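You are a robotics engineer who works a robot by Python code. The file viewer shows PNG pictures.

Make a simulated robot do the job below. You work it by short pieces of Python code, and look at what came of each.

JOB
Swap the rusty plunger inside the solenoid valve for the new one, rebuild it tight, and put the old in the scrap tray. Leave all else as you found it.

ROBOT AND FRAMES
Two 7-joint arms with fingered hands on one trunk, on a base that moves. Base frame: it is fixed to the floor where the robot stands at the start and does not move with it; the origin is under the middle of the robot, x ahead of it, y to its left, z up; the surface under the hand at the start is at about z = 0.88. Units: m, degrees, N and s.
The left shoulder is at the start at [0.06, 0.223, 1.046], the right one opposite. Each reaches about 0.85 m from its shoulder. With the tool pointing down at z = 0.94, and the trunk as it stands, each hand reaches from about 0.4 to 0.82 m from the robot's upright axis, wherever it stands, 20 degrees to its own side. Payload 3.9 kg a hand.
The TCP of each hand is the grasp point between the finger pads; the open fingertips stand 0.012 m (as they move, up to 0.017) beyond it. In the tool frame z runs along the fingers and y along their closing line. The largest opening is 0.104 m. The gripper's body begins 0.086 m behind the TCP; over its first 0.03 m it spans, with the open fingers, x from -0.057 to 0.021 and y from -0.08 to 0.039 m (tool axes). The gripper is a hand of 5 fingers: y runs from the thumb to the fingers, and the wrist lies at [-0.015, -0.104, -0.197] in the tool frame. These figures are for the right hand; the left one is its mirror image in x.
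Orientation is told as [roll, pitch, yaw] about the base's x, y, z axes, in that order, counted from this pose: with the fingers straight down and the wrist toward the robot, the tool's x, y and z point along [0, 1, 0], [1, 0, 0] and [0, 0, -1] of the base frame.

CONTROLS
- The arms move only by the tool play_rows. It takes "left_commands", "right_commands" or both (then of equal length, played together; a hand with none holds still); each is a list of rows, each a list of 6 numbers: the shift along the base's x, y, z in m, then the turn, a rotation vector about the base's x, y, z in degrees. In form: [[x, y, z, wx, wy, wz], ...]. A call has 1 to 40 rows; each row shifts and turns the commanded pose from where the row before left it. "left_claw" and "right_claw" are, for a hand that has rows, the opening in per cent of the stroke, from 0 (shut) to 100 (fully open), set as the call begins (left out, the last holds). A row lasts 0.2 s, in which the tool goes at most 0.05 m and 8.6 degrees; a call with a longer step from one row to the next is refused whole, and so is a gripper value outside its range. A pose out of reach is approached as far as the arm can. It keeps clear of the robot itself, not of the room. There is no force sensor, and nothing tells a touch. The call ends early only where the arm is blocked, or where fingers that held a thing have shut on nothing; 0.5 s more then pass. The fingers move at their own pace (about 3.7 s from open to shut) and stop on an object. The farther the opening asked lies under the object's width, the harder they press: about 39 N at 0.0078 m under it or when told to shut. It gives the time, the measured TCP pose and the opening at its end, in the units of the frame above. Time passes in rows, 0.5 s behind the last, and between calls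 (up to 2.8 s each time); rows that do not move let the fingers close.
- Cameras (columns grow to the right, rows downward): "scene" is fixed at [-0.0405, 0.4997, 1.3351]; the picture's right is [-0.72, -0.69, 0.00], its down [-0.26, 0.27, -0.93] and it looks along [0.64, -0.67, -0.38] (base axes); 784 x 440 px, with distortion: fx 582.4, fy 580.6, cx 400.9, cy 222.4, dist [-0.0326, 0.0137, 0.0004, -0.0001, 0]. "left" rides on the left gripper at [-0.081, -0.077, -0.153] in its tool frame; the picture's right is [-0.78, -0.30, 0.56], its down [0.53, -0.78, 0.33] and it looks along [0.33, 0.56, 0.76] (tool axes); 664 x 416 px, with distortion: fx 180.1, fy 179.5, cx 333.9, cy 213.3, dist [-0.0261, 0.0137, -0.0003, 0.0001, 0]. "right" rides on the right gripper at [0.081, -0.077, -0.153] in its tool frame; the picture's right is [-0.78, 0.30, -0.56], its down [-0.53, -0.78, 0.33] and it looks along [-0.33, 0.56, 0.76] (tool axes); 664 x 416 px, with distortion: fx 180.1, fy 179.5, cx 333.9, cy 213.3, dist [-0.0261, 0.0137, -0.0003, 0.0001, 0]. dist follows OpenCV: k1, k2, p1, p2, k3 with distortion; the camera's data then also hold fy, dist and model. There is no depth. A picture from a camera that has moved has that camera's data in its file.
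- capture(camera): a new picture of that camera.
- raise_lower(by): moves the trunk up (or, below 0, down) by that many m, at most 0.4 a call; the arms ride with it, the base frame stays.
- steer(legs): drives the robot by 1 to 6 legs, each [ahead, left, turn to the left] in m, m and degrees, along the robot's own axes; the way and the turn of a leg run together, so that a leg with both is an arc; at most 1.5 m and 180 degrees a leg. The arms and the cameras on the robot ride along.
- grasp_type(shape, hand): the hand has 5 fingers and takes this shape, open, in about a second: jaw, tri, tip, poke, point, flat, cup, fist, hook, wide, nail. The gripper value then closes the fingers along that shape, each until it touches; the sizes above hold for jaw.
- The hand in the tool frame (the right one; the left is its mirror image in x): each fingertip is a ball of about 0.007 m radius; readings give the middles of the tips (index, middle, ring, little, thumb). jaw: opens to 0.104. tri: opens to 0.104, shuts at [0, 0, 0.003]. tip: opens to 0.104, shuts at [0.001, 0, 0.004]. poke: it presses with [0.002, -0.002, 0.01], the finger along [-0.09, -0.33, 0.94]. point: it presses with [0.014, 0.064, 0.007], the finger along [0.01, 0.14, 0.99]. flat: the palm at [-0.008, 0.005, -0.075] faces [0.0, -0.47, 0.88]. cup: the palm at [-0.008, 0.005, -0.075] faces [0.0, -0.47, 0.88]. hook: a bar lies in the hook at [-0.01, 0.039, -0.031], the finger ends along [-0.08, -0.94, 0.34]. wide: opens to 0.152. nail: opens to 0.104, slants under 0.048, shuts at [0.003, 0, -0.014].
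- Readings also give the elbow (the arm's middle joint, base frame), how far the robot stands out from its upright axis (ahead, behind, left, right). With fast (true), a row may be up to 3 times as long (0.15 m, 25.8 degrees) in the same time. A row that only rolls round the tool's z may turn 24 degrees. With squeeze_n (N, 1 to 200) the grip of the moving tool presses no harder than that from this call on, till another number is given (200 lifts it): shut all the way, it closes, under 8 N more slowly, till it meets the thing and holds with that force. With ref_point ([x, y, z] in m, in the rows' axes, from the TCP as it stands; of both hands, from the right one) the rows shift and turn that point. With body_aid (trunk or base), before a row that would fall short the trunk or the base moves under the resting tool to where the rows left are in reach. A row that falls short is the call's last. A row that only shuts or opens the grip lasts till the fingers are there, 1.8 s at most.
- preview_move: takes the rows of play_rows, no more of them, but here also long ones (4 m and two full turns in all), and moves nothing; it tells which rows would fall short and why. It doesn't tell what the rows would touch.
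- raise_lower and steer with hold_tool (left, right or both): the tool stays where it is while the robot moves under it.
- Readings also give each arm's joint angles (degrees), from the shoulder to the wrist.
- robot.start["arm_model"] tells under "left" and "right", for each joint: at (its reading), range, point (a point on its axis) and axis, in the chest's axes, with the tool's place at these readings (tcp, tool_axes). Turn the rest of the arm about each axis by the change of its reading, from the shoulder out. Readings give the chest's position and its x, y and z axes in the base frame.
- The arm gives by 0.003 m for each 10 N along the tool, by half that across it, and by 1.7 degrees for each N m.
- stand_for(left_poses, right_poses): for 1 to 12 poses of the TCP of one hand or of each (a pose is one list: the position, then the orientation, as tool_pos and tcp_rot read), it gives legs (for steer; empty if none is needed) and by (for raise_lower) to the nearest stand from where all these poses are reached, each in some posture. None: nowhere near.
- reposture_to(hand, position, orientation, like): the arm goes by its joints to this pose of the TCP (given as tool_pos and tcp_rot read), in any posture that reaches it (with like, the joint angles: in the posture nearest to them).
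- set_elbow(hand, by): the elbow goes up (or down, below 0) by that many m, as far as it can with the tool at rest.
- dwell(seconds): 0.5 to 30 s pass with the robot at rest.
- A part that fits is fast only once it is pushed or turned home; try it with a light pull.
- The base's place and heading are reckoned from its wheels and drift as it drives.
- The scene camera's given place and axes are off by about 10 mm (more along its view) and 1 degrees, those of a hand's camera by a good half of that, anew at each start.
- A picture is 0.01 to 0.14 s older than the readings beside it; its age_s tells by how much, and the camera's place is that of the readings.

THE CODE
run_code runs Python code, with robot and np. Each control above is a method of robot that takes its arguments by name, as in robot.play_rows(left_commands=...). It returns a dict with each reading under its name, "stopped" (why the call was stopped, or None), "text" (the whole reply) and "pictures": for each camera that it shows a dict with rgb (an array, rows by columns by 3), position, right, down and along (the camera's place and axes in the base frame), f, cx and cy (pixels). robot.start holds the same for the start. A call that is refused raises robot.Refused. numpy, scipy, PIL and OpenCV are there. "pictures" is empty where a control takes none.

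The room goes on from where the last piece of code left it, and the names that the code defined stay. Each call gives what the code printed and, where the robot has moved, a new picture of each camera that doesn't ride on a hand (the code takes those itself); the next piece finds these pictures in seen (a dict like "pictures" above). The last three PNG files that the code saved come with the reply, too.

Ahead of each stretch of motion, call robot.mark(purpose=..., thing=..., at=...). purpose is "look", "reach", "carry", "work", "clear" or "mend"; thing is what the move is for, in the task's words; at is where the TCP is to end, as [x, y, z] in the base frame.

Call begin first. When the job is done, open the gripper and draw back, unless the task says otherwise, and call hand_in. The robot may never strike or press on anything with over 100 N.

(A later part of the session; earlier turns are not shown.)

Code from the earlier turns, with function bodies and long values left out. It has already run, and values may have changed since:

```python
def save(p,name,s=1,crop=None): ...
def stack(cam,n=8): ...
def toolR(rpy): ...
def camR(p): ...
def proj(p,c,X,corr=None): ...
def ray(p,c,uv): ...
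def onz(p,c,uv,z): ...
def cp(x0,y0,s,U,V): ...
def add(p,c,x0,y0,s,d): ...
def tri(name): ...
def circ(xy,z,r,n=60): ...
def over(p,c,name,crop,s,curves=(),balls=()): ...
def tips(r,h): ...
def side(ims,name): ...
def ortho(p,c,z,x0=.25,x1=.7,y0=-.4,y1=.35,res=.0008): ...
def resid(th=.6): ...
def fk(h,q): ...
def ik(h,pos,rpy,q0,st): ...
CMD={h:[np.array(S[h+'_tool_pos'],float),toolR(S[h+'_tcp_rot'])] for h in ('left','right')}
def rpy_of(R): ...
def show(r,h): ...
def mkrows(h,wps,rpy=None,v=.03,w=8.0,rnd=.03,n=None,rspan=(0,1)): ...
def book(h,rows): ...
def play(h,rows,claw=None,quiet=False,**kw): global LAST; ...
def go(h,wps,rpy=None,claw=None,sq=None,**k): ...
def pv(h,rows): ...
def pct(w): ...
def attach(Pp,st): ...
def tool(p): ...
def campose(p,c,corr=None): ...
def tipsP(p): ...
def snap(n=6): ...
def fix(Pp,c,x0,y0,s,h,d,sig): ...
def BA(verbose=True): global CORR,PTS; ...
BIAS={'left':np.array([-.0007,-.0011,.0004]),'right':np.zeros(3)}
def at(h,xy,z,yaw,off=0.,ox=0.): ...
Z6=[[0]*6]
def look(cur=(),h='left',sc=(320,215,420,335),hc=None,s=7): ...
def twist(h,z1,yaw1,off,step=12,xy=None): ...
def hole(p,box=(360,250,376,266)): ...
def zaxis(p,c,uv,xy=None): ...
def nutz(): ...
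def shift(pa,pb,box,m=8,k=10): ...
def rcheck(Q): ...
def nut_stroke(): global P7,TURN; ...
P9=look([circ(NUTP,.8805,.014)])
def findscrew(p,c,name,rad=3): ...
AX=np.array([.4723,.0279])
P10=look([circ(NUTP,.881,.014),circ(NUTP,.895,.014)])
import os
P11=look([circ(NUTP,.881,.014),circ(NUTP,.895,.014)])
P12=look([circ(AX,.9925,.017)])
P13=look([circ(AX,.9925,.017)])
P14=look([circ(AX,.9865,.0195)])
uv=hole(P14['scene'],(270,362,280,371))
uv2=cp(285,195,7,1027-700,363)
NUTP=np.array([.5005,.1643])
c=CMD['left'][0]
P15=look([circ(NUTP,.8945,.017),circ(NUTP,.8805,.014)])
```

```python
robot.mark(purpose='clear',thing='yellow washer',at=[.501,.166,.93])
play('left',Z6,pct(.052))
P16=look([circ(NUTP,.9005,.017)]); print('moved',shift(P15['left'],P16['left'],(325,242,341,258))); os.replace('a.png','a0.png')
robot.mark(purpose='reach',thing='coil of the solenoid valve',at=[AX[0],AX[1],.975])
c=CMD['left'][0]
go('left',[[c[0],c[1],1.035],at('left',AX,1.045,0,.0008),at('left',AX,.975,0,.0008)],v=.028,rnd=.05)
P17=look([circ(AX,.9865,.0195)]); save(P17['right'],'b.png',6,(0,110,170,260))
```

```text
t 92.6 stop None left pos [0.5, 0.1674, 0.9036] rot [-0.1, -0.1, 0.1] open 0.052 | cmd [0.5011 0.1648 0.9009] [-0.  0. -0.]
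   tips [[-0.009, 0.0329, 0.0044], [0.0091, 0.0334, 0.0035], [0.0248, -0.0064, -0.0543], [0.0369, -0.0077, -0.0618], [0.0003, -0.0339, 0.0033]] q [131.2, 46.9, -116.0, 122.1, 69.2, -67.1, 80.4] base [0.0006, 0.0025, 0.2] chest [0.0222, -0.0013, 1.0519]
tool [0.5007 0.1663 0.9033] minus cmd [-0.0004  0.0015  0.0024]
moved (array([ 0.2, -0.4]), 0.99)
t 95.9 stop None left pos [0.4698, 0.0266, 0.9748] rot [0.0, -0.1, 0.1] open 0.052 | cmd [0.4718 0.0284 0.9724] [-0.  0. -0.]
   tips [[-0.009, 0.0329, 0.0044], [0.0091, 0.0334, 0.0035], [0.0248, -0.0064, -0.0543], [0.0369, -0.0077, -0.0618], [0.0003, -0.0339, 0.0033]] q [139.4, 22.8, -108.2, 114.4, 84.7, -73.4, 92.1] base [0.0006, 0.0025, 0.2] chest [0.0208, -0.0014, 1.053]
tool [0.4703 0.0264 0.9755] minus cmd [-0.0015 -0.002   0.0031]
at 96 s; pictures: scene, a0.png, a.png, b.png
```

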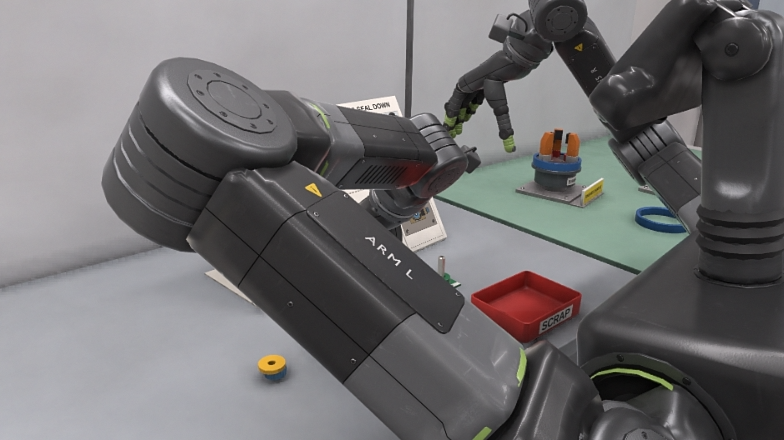

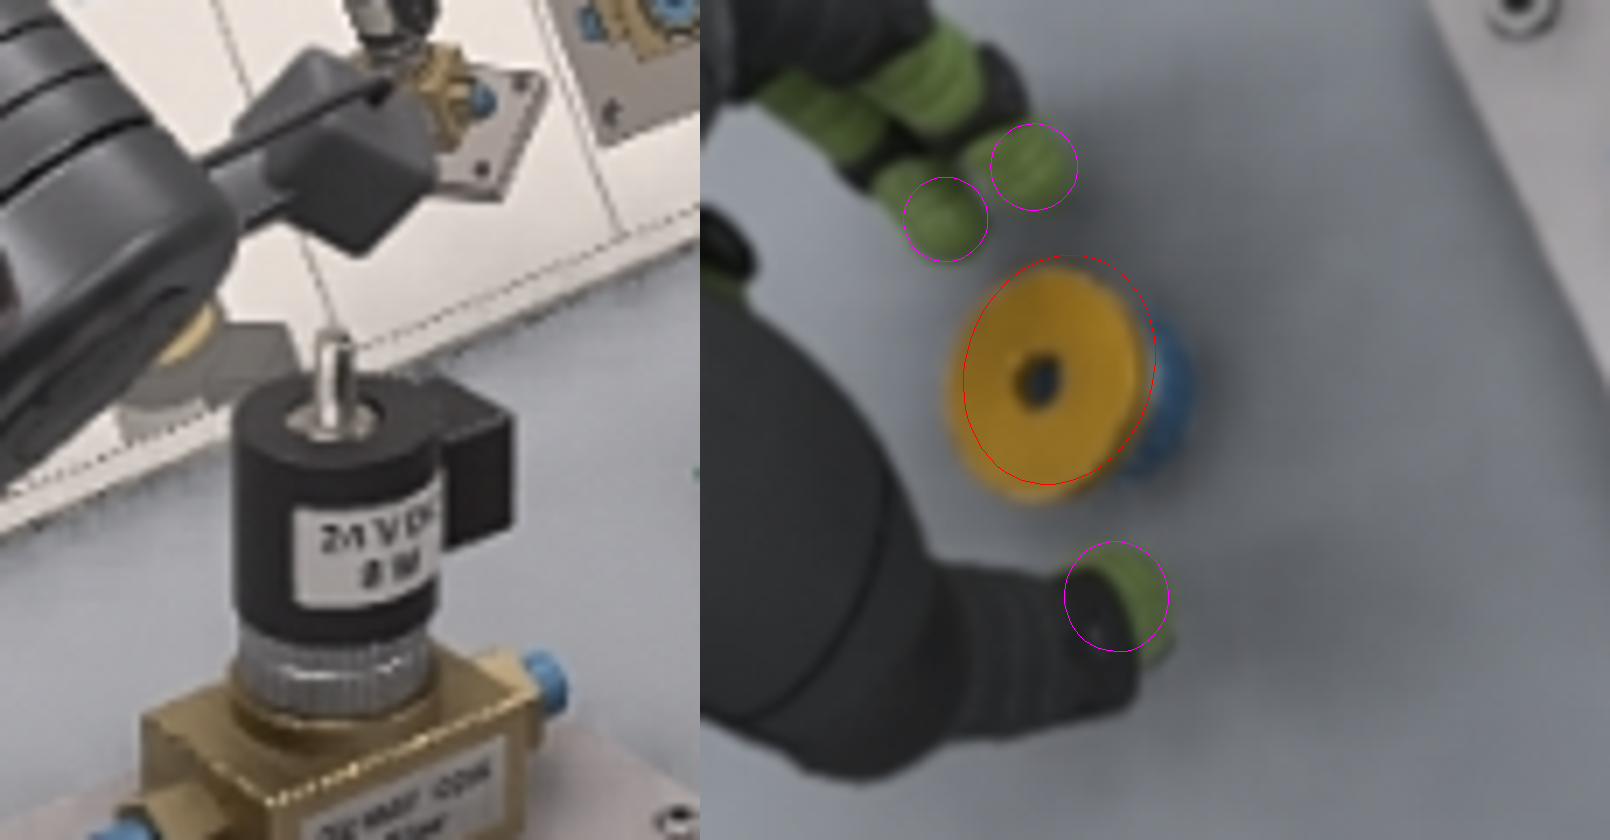

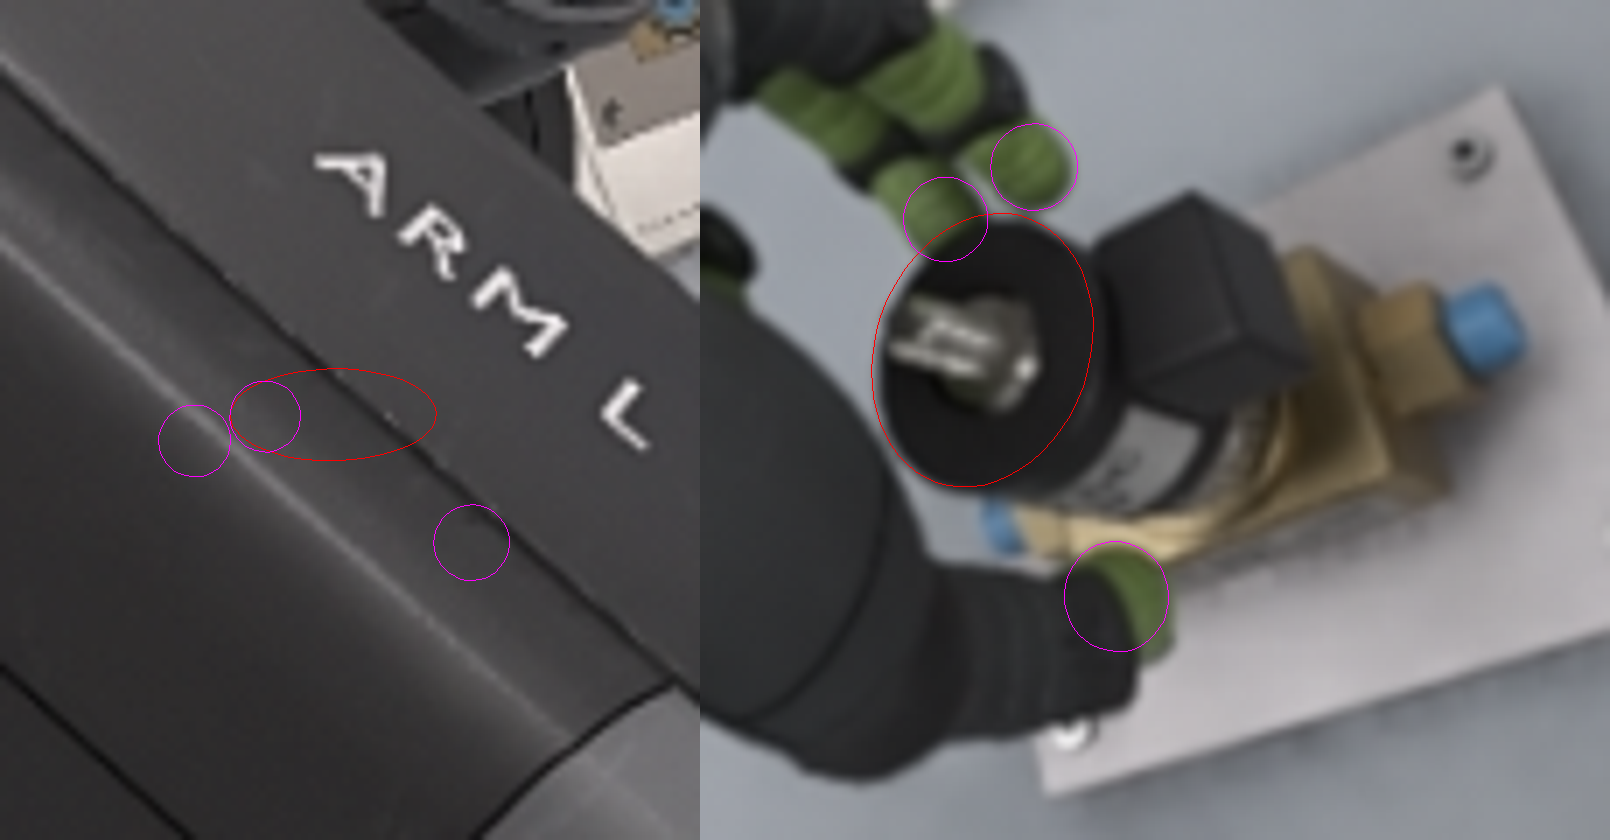

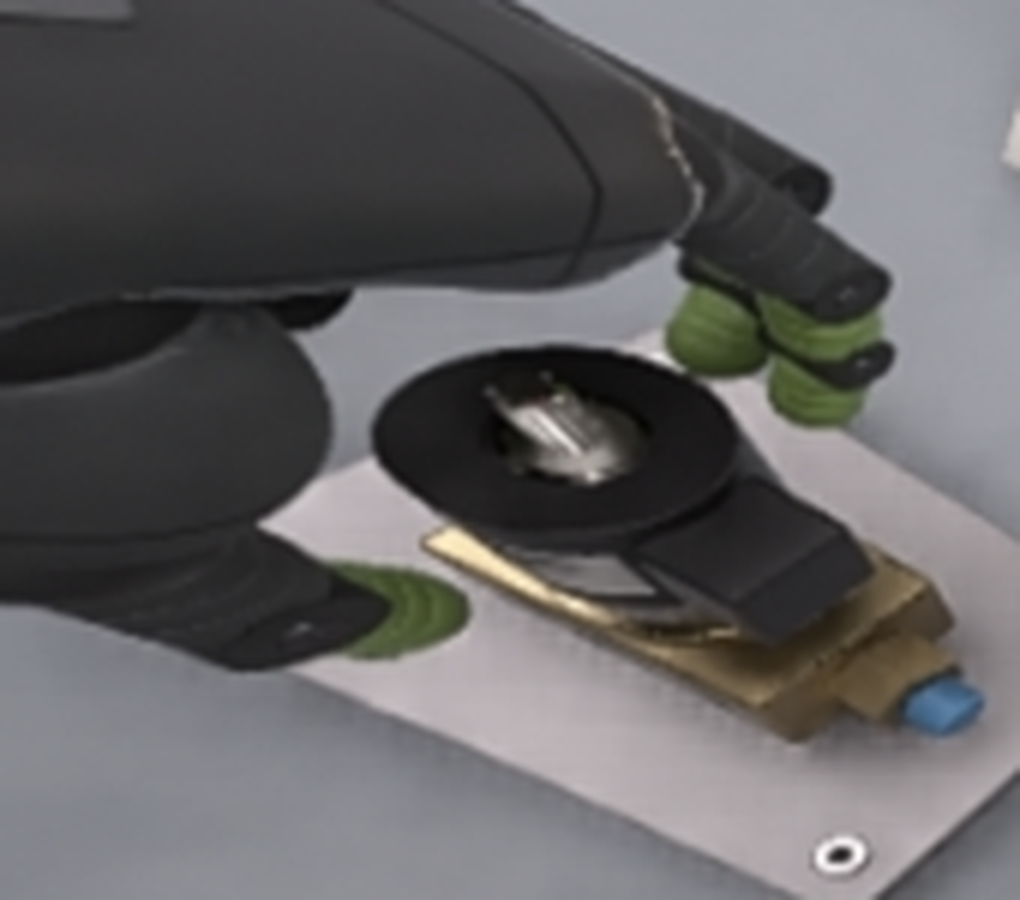

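```python
play('left',[[.001,.0013,0,0,0,0]]+Z6*4,0,squeeze_n=18)
P18=snap()
COILP=np.array([.50,.275])
robot.mark(purpose='carry',thing='coil: lift it off the tube and stand it on the table',at=[.499,.275,.910])
go('left',[CMD['left'][0]+[0,0,.072]],v=.014)
P19=look(); side([over(Q['right'],'right',None,(0,40,170,260),4) for Q in (P18,P19)],'c.png')
print('in hand',shift(P18['left'],P19['left'],(345,226,368,252)))
```

```text
t 98.3 stop None left pos [0.4714, 0.0293, 0.9745] rot [-0.1, -0.1, 0.1] open 0.0297 | cmd [0.4728 0.0297 0.9724] [-0.  0. -0.]
   tips [[-0.0105, 0.0204, 0.0045], [0.0085, 0.0236, 0.0042], [0.0252, -0.0067, -0.0651], [0.0371, -0.0059, -0.0703], [0.0, -0.0254, 0.003]] q [139.3, 23.1, -108.3, 114.5, 84.5, -73.3, 91.9] base [0.0006, 0.0025, 0.2] chest [0.0213, -0.0016, 1.053]
t 100.4 stop None left pos [0.4706, 0.0291, 1.0463] rot [0.0, -0.1, 0.1] open 0.03 | cmd [0.4728 0.0297 1.0444] [-0.  0. -0.]
   tips [[-0.0089, 0.021, 0.0037], [0.0091, 0.0219, 0.0044], [0.0253, -0.0037, -0.066], [0.0371, -0.0059, -0.0703], [0.0, -0.0254, 0.003]] q [144.6, 23.6, -103.2, 107.6, 93.5, -78.3, 82.8] base [0.0006, 0.0025, 0.2] chest [0.0213, -0.0014, 1.0525]
tool [0.4712 0.029  1.047 ] minus cmd [-0.0016 -0.0007  0.0026]
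in hand (array([-0.3,  0.1]), 0.99)
at 100 s; pictures: scene, a.png, c.png
```

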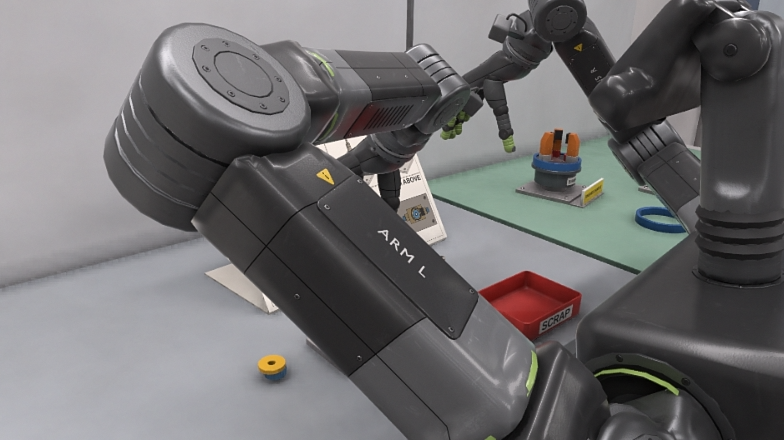

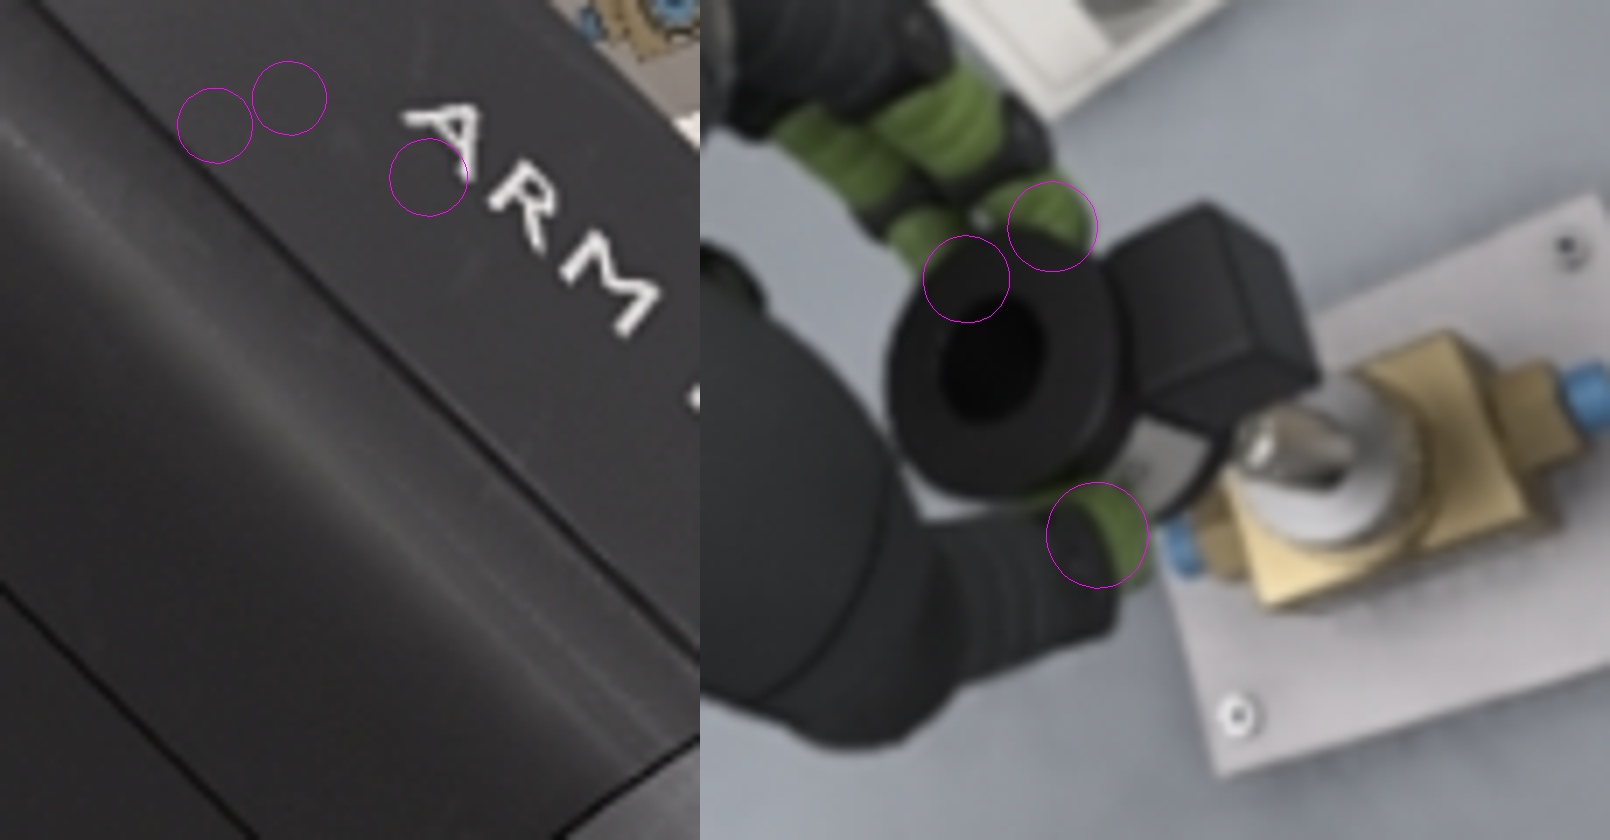

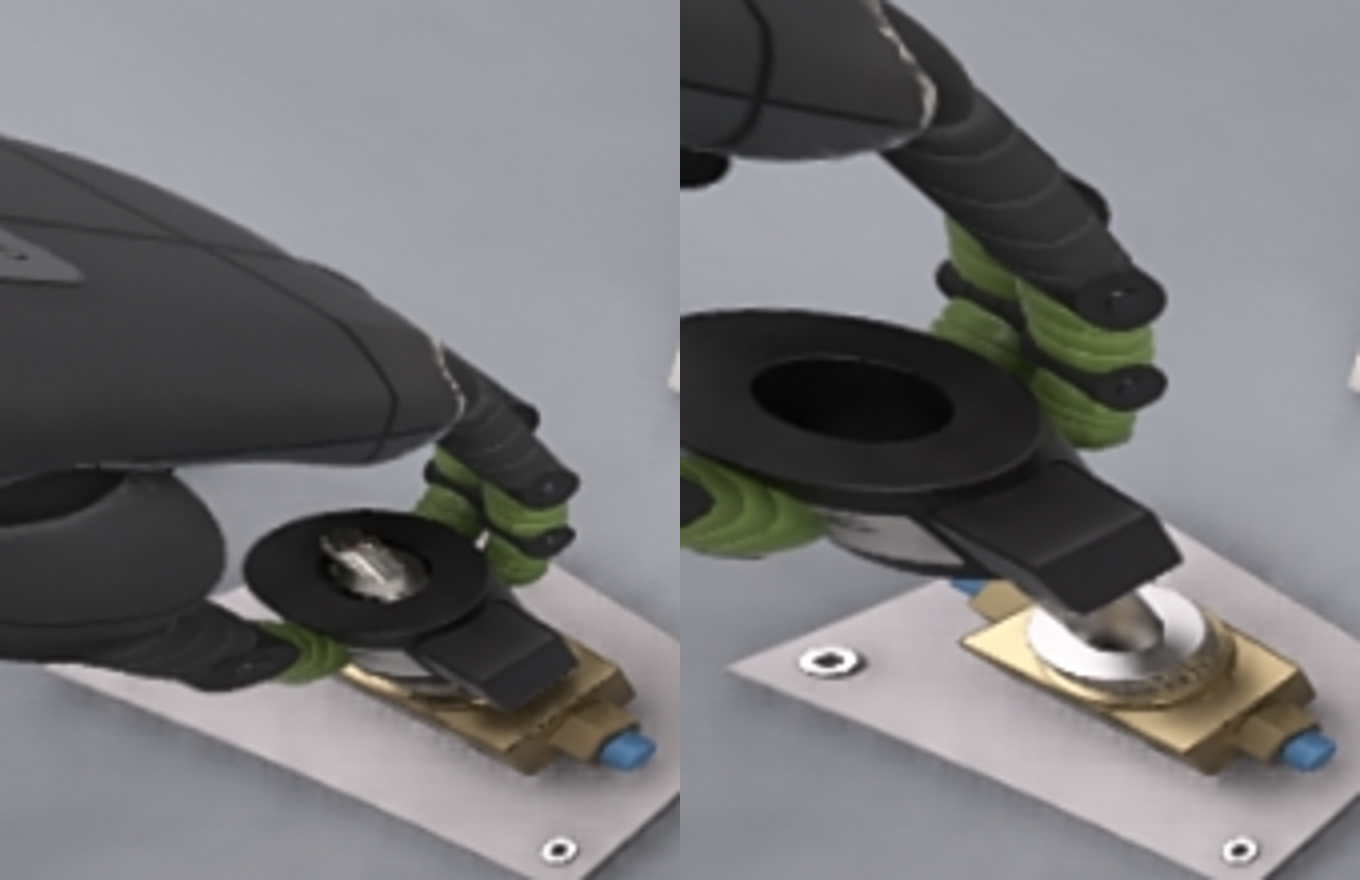

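```python
BIAS['left']=np.array([-.0008,-.0005,.0026])
rows=mkrows('left',[at('left',COILP,1.04,0),at('left',COILP,.919,0)],v=.028,rnd=.08); rows=np.r_[rows,[[0,0,-.006,0,0,0],[0,0,-.004,0,0,0]]]; pv('left',rows)
play('left',rows)
P20=snap(); print('in hand',shift(P19['left'],P20['left'],(345,226,368,252)))
robot.mark(purpose='clear',thing='coil',at=[.5,.275,.96])
play('left',Z6,pct(.052))
P21=look([circ(AX,.946,.018),circ(AX,.931,.018),circ(AX,.9855,.0075)]); print('released',shift(P20['left'],P21['left'],(345,226,368,252)))
COILCMD=CMD['left'][0].copy()
save(P21['left'],'b.png',2)
```

```text
every row is in reach
t 104.7 stop None left pos [0.4991, 0.2757, 0.9079] rot [-0.1, -0.1, 0.2] open 0.03 | cmd [0.5008 0.2755 0.9064] [-0.  0. -0.]
   tips [[-0.0089, 0.0213, 0.0042], [0.0091, 0.0219, 0.0044], [0.0253, -0.0037, -0.066], [0.0371, -0.0059, -0.0703], [0.0, -0.0254, 0.003]] q [134.3, 65.8, -118.0, 121.1, 71.8, -64.8, 59.8] base [0.0006, 0.0025, 0.2] chest [0.0214, 0.0015, 1.051]
in hand (array([-0.4, -0.4]), 0.95)
t 106.4 stop None left pos [0.4994, 0.2753, 0.9076] rot [-0.1, -0.1, 0.1] open 0.0516 | cmd [0.5008 0.2755 0.9064] [-0.  0. -0.]
   tips [[-0.0085, 0.0336, 0.0042], [0.0093, 0.0326, 0.0043], [0.0246, -0.0085, -0.0574], [0.0363, -0.0078, -0.0611], [0.0, -0.0342, 0.0033]] q [134.2, 65.7, -118.0, 121.0, 71.9, -64.8, 59.8] base [0.0006, 0.0025, 0.2] chest [0.0214, 0.0014, 1.051]
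tool [0.5002 0.2744 0.9083] minus cmd [-0.0006 -0.0011  0.0019]
released (array([-0.2,  0.3]), 0.99)
at 106 s; pictures: scene, a.png, b.png
```

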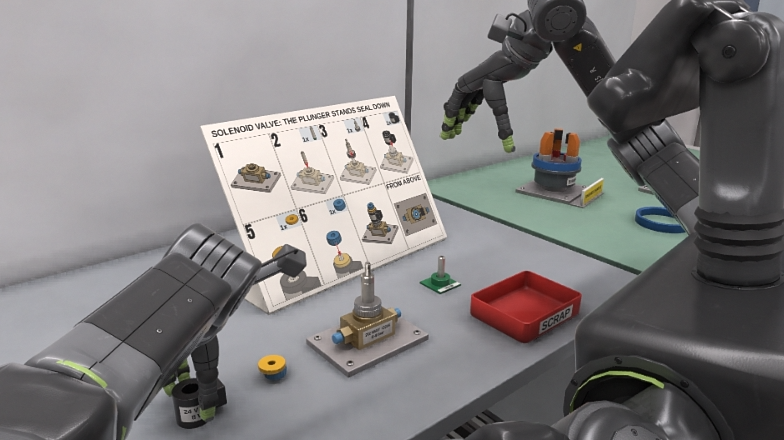

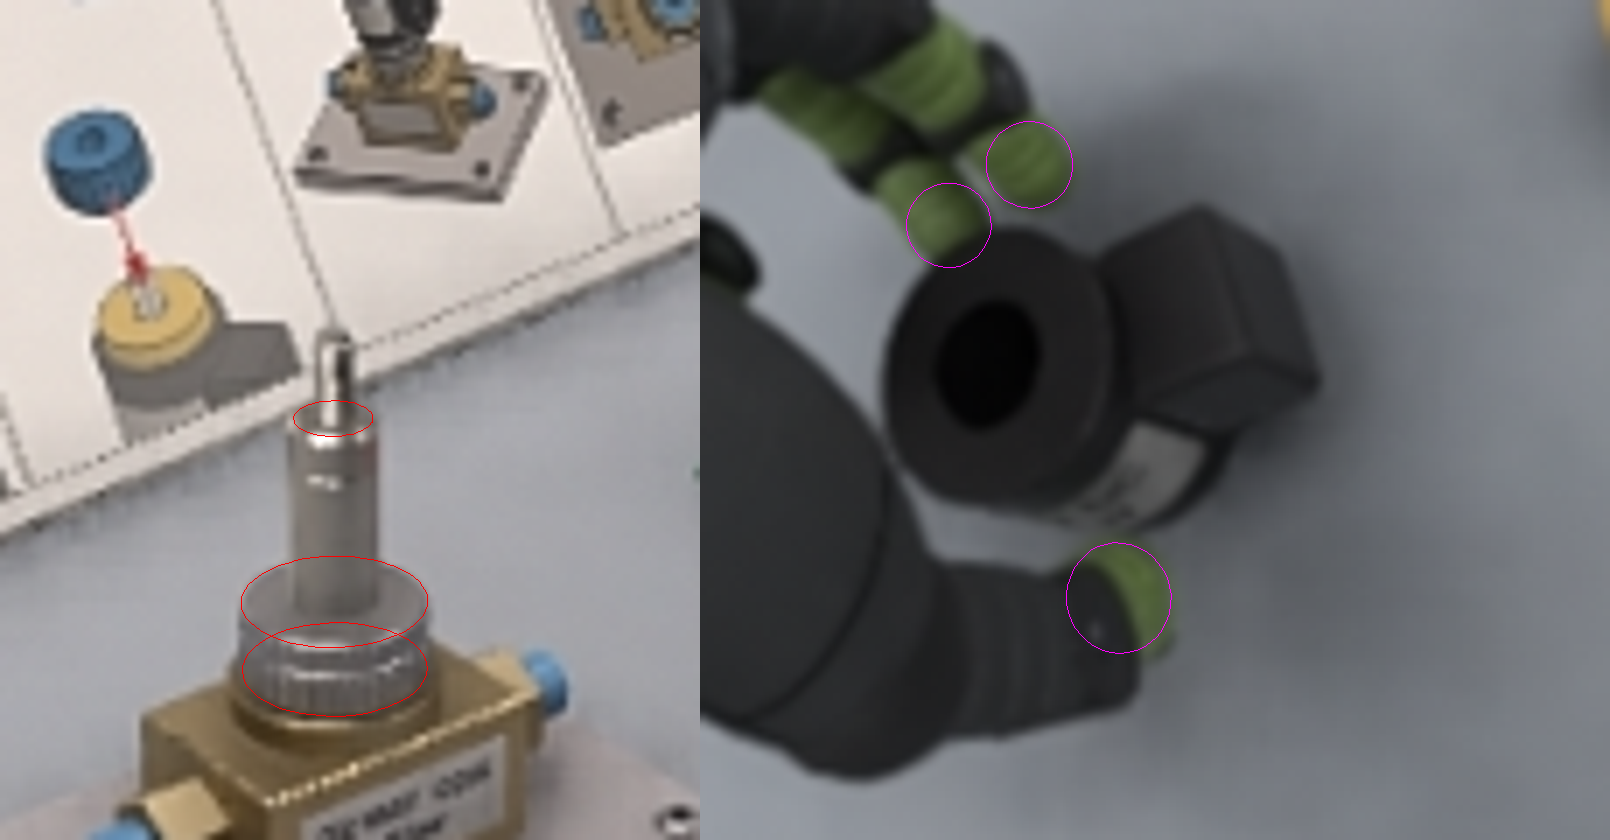

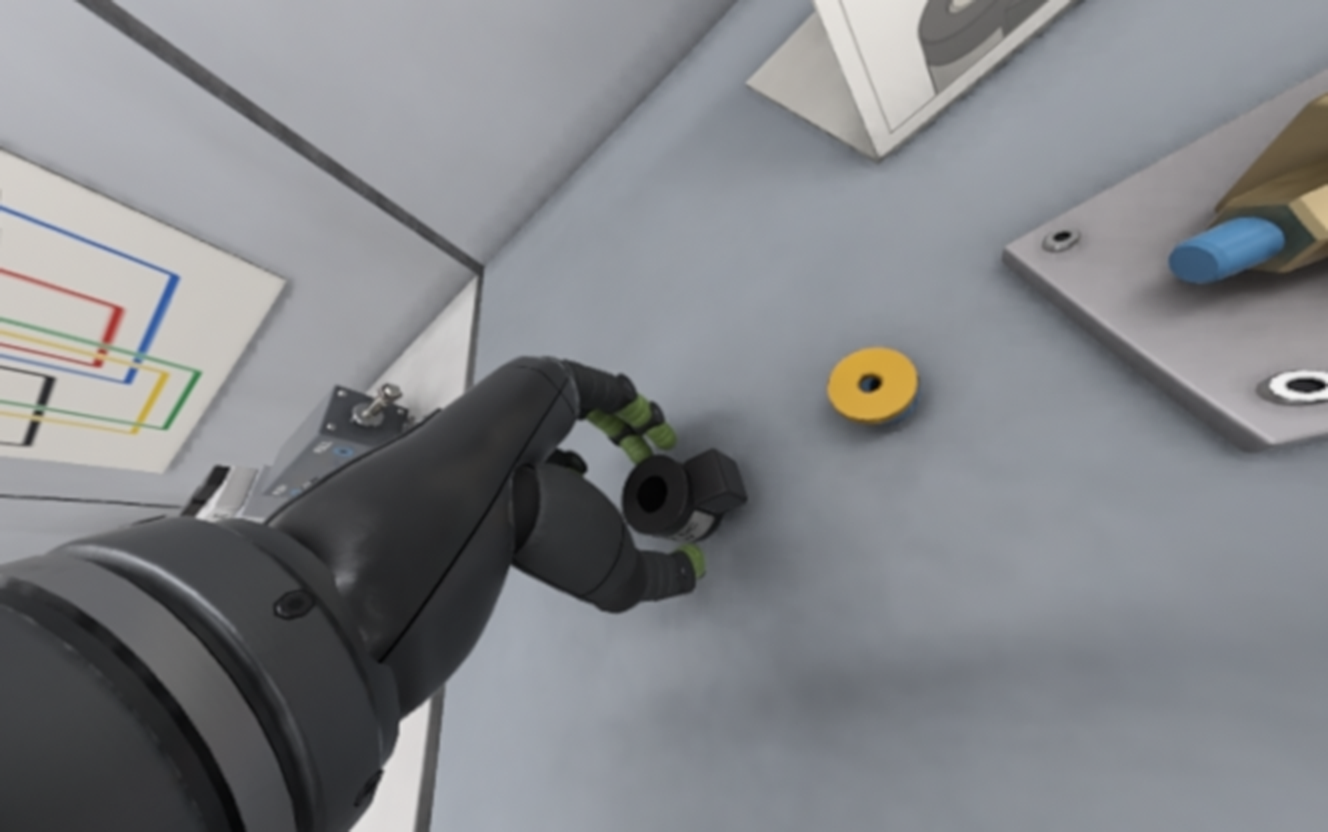

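```python
robot.mark(purpose='reach',thing="knurled ring of the valve's core tube",at=[AX[0],AX[1],.9412])
c=CMD['left'][0]
rows=mkrows('left',[[c[0],c[1],1.03],at('left',AX,1.055,-150,.0005),at('left',AX,.9415,-150,.0005)],[0,0,-150],v=.03,w=8.5,rnd=.045,rspan=(.08,.9)); print(len(rows)); pv('left',rows)
pv('left',[rows.sum(0)]+[[0,0,0,0,0,15]]*12)
play('left',rows)
P22=look([circ(AX,.946,.017),circ(AX,.931,.018),circ(AX,1.003,.0035)])
```

```text
24
every row is in reach
every row is in reach
t 112.4 stop None left pos [0.4726, 0.0281, 0.9435] rot [-0.1, -0.2, -149.7] open 0.0516 | cmd [0.4735 0.0287 0.9389] [   0.    0. -150.]
   tips [[-0.0085, 0.0336, 0.0042], [0.0093, 0.0326, 0.0043], [0.0255, -0.0067, -0.0546], [0.0363, -0.0078, -0.0611], [0.0, -0.0342, 0.0033]] q [110.1, 16.8, -89.2, 69.9, 135.2, -99.0, -90.8] base [0.0006, 0.0025, 0.2] chest [0.022, -0.0007, 1.0516]
tool [0.4722 0.0276 0.9429] minus cmd [-0.0013 -0.001   0.004 ]
at 112 s; pictures: scene, a.png
```

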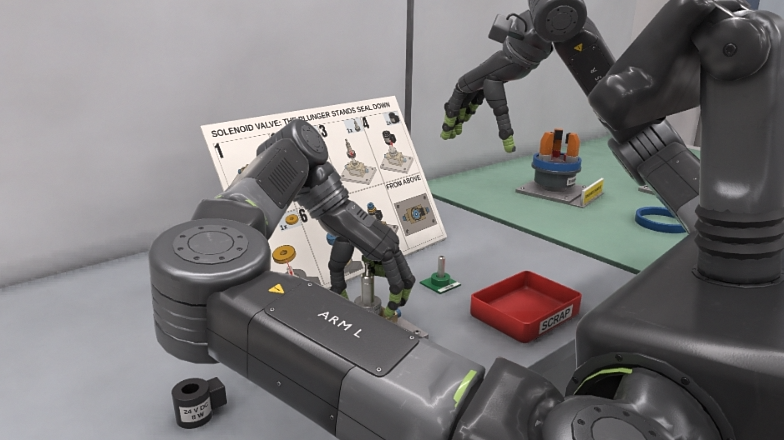

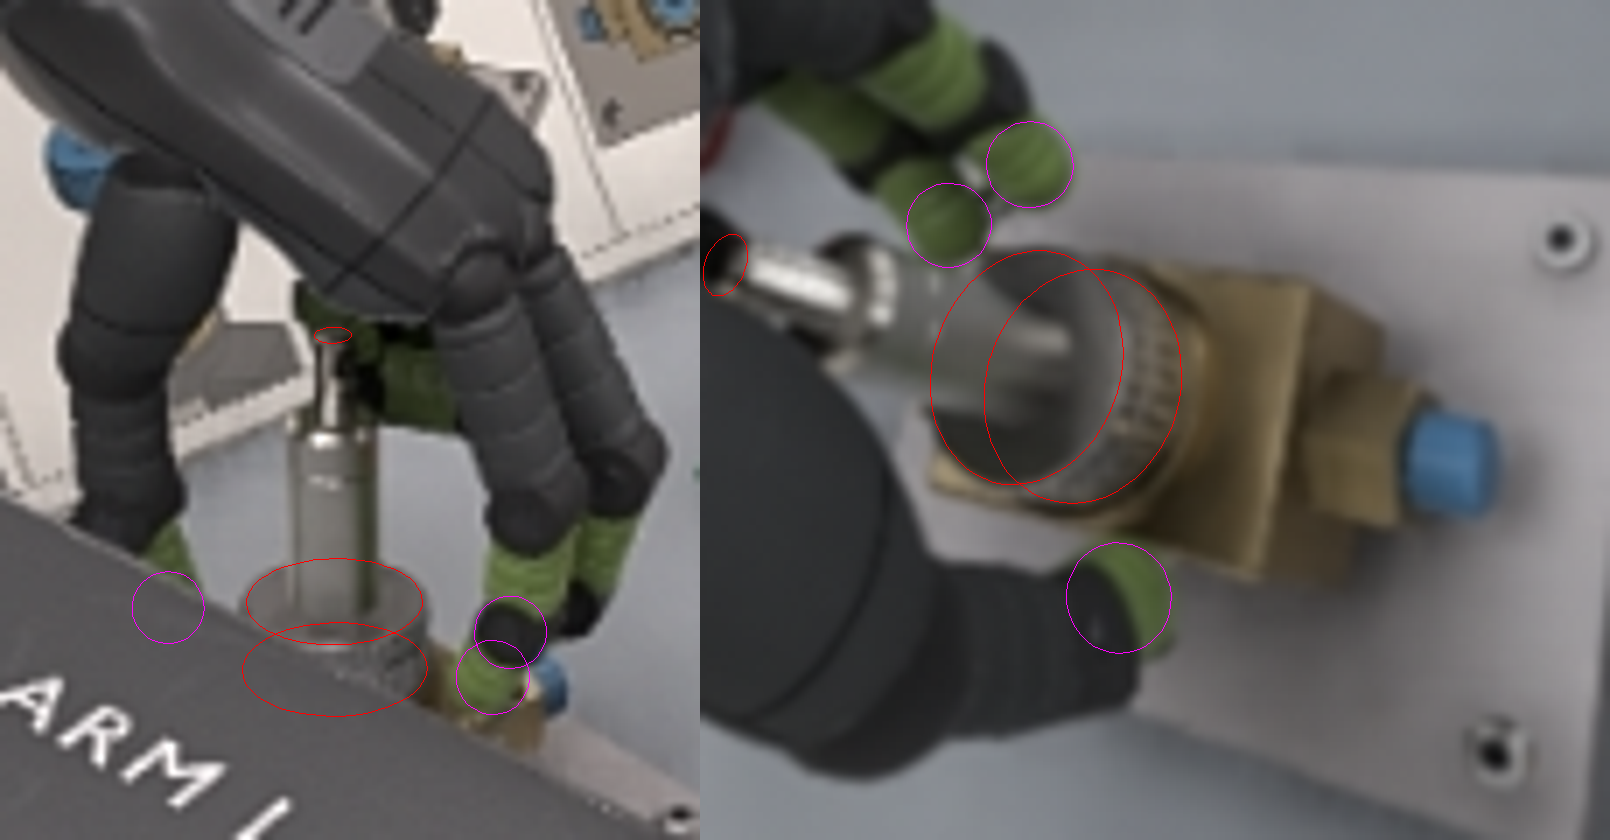

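```python
BIAS['left']=np.array([-.001,-.0006,.003])
play('left',[[0,0,-.0018,0,0,0]]+Z6*5,0,squeeze_n=35)
P23=snap()
robot.mark(purpose='work',thing='core tube: unscrew',at=[AX[0],AX[1],.942])
play('left',twist('left',.9425,30,0,12))
P24=look([circ(AX,.946,.017),circ(AX,.931,.018),circ(AX,1.003,.0035)],hc=(275,195,405,315)); TT=180
save(P24['right'],'b.png',5,(0,100,200,280))
```

```text
t 114.1 stop None left pos [0.4719, 0.0268, 0.9413] rot [0.1, -0.4, -149.5] open 0.0239 | cmd [0.4735 0.0287 0.9371] [   0.    0. -150.]
   tips [[-0.0097, 0.0197, 0.0041], [0.0087, 0.0222, 0.0036], [0.0238, -0.0072, -0.0604], [0.0362, -0.0085, -0.0657], [-0.0012, -0.0216, 0.0032]] q [109.8, 16.9, -89.1, 69.9, 135.2, -98.8, -90.7] base [0.0006, 0.0025, 0.2] chest [0.0222, -0.001, 1.0516]
t 118.1 stop None left pos [0.4737, 0.0252, 0.9413] rot [-0.8, -0.6, 29.5] open 0.0214 | cmd [0.4733 0.0285 0.9395] [ 0.  0. 30.]
   tips [[-0.0092, 0.0169, 0.0037], [0.0045, 0.0219, 0.0048], [0.0248, -0.0037, -0.066], [0.0374, -0.0054, -0.0703], [0.0004, -0.0223, 0.0035]] q [142.0, 10.1, -116.4, 109.0, 91.6, -80.6, 121.2] base [0.0006, 0.0025, 0.2] chest [0.022, -0.0024, 1.0527]
tool [0.4747 0.0252 0.9418] minus cmd [ 0.0014 -0.0033  0.0023]
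at 118 s; pictures: scene, a.png, b.png
```

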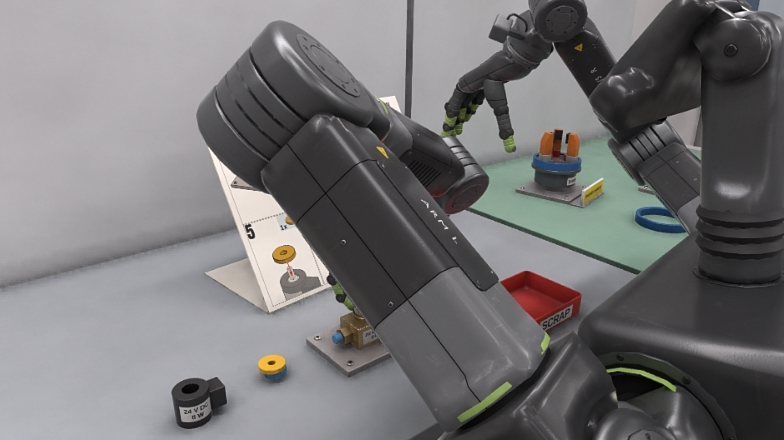

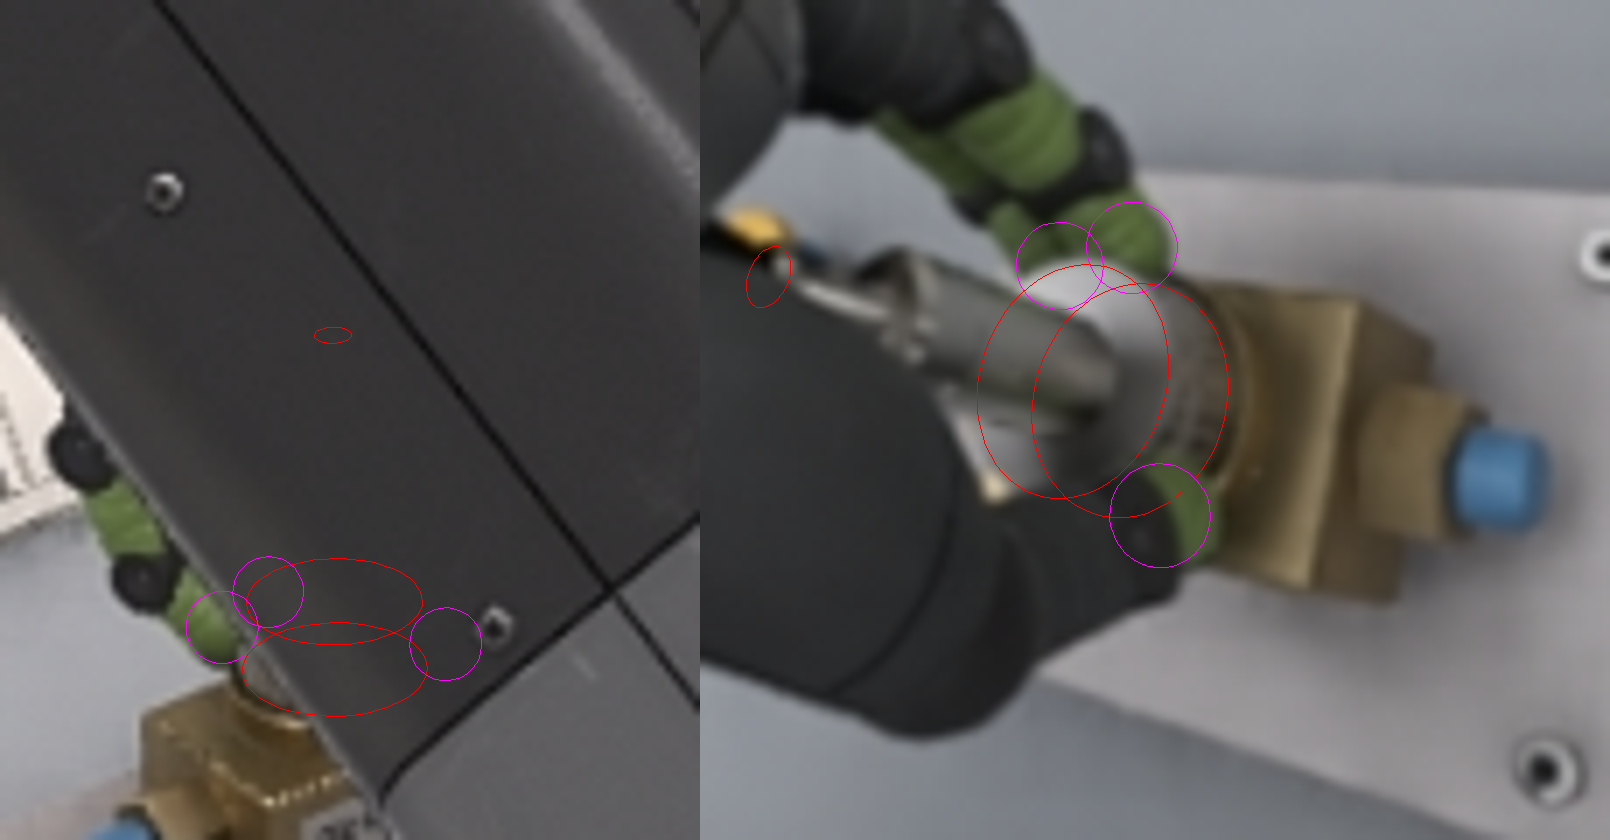

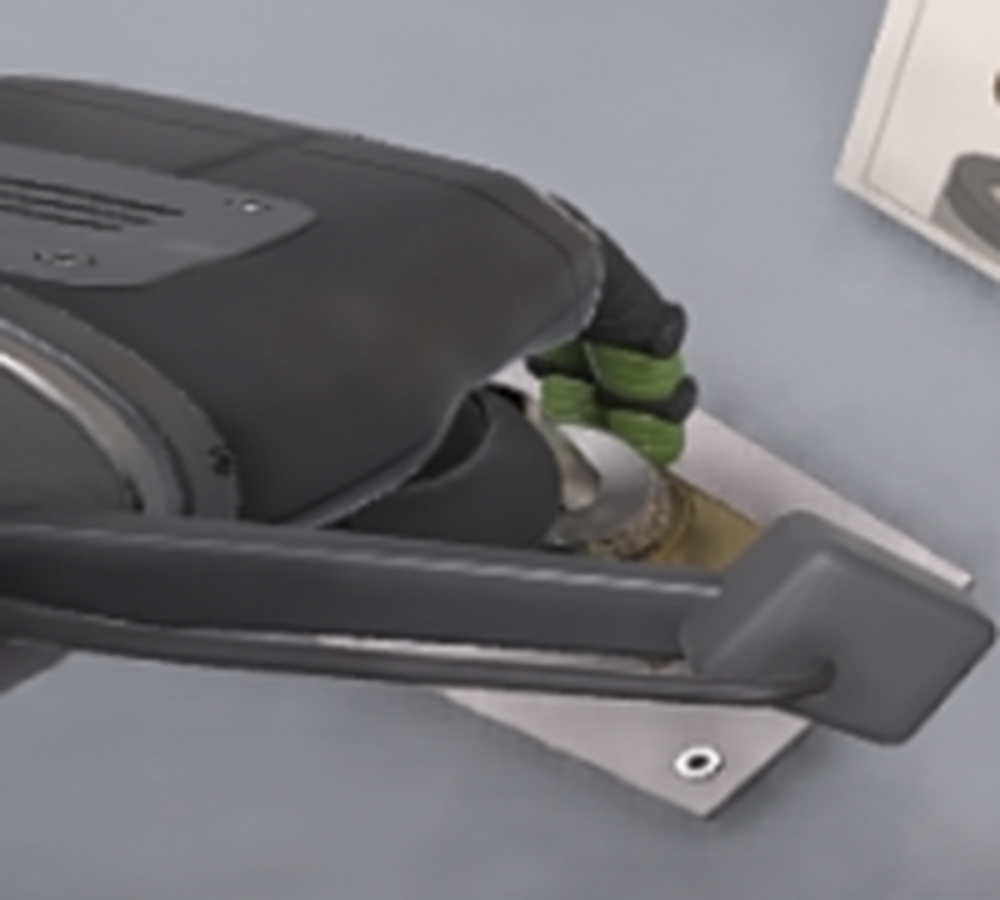

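```python
play('left',Z6,pct(.047))
play('left',twist('left',.9412,-150,0,18))
P25=look([circ(AX,.946,.017),circ(AX,.931,.018),circ(AX,1.003,.0035)])
print(shift(P22['scene'],P25['scene'],(359,272,376,287),5),shift(P22['scene'],P23['scene'],(359,272,376,287),5))
side([over(Q['scene'],'scene',None,(345,255,395,320),12) for Q in (P22,P25)],'b.png')
```

```text
t 119.6 stop None left pos [0.4728, 0.0282, 0.9411] rot [0.0, -0.2, 30.0] open 0.0481 | cmd [0.4733 0.0285 0.9395] [ 0.  0. 30.]
   tips [[-0.0088, 0.0311, 0.0041], [0.0082, 0.0309, 0.0044], [0.0249, -0.008, -0.057], [0.0374, -0.0077, -0.0622], [-0.0011, -0.0322, 0.0033]] q [141.9, 10.0, -116.3, 108.5, 92.3, -81.3, 120.6] base [0.0006, 0.0025, 0.2] chest [0.0224, -0.0017, 1.051]
t 122.6 stop None left pos [0.4724, 0.0282, 0.9406] rot [-0.1, -0.4, -149.8] open 0.0469 | cmd [0.4733 0.0285 0.9382] [   0.    0. -150.]
   tips [[-0.0088, 0.0311, 0.0041], [0.0082, 0.0309, 0.0044], [0.0247, -0.0085, -0.0555], [0.0374, -0.0077, -0.0622], [-0.0011, -0.0322, 0.0033]] q [108.0, 16.7, -86.2, 69.7, 133.0, -100.4, -89.8] base [0.0006, 0.0025, 0.2] chest [0.0228, -0.0014, 1.0541]
tool [0.4725 0.0279 0.9409] minus cmd [-0.0008 -0.0006  0.0027]
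(array([ 0. , -0.2]), 0.94) (array([-0.1,  0. ]), 0.97)
at 123 s; pictures: scene, a.png, b.png
```

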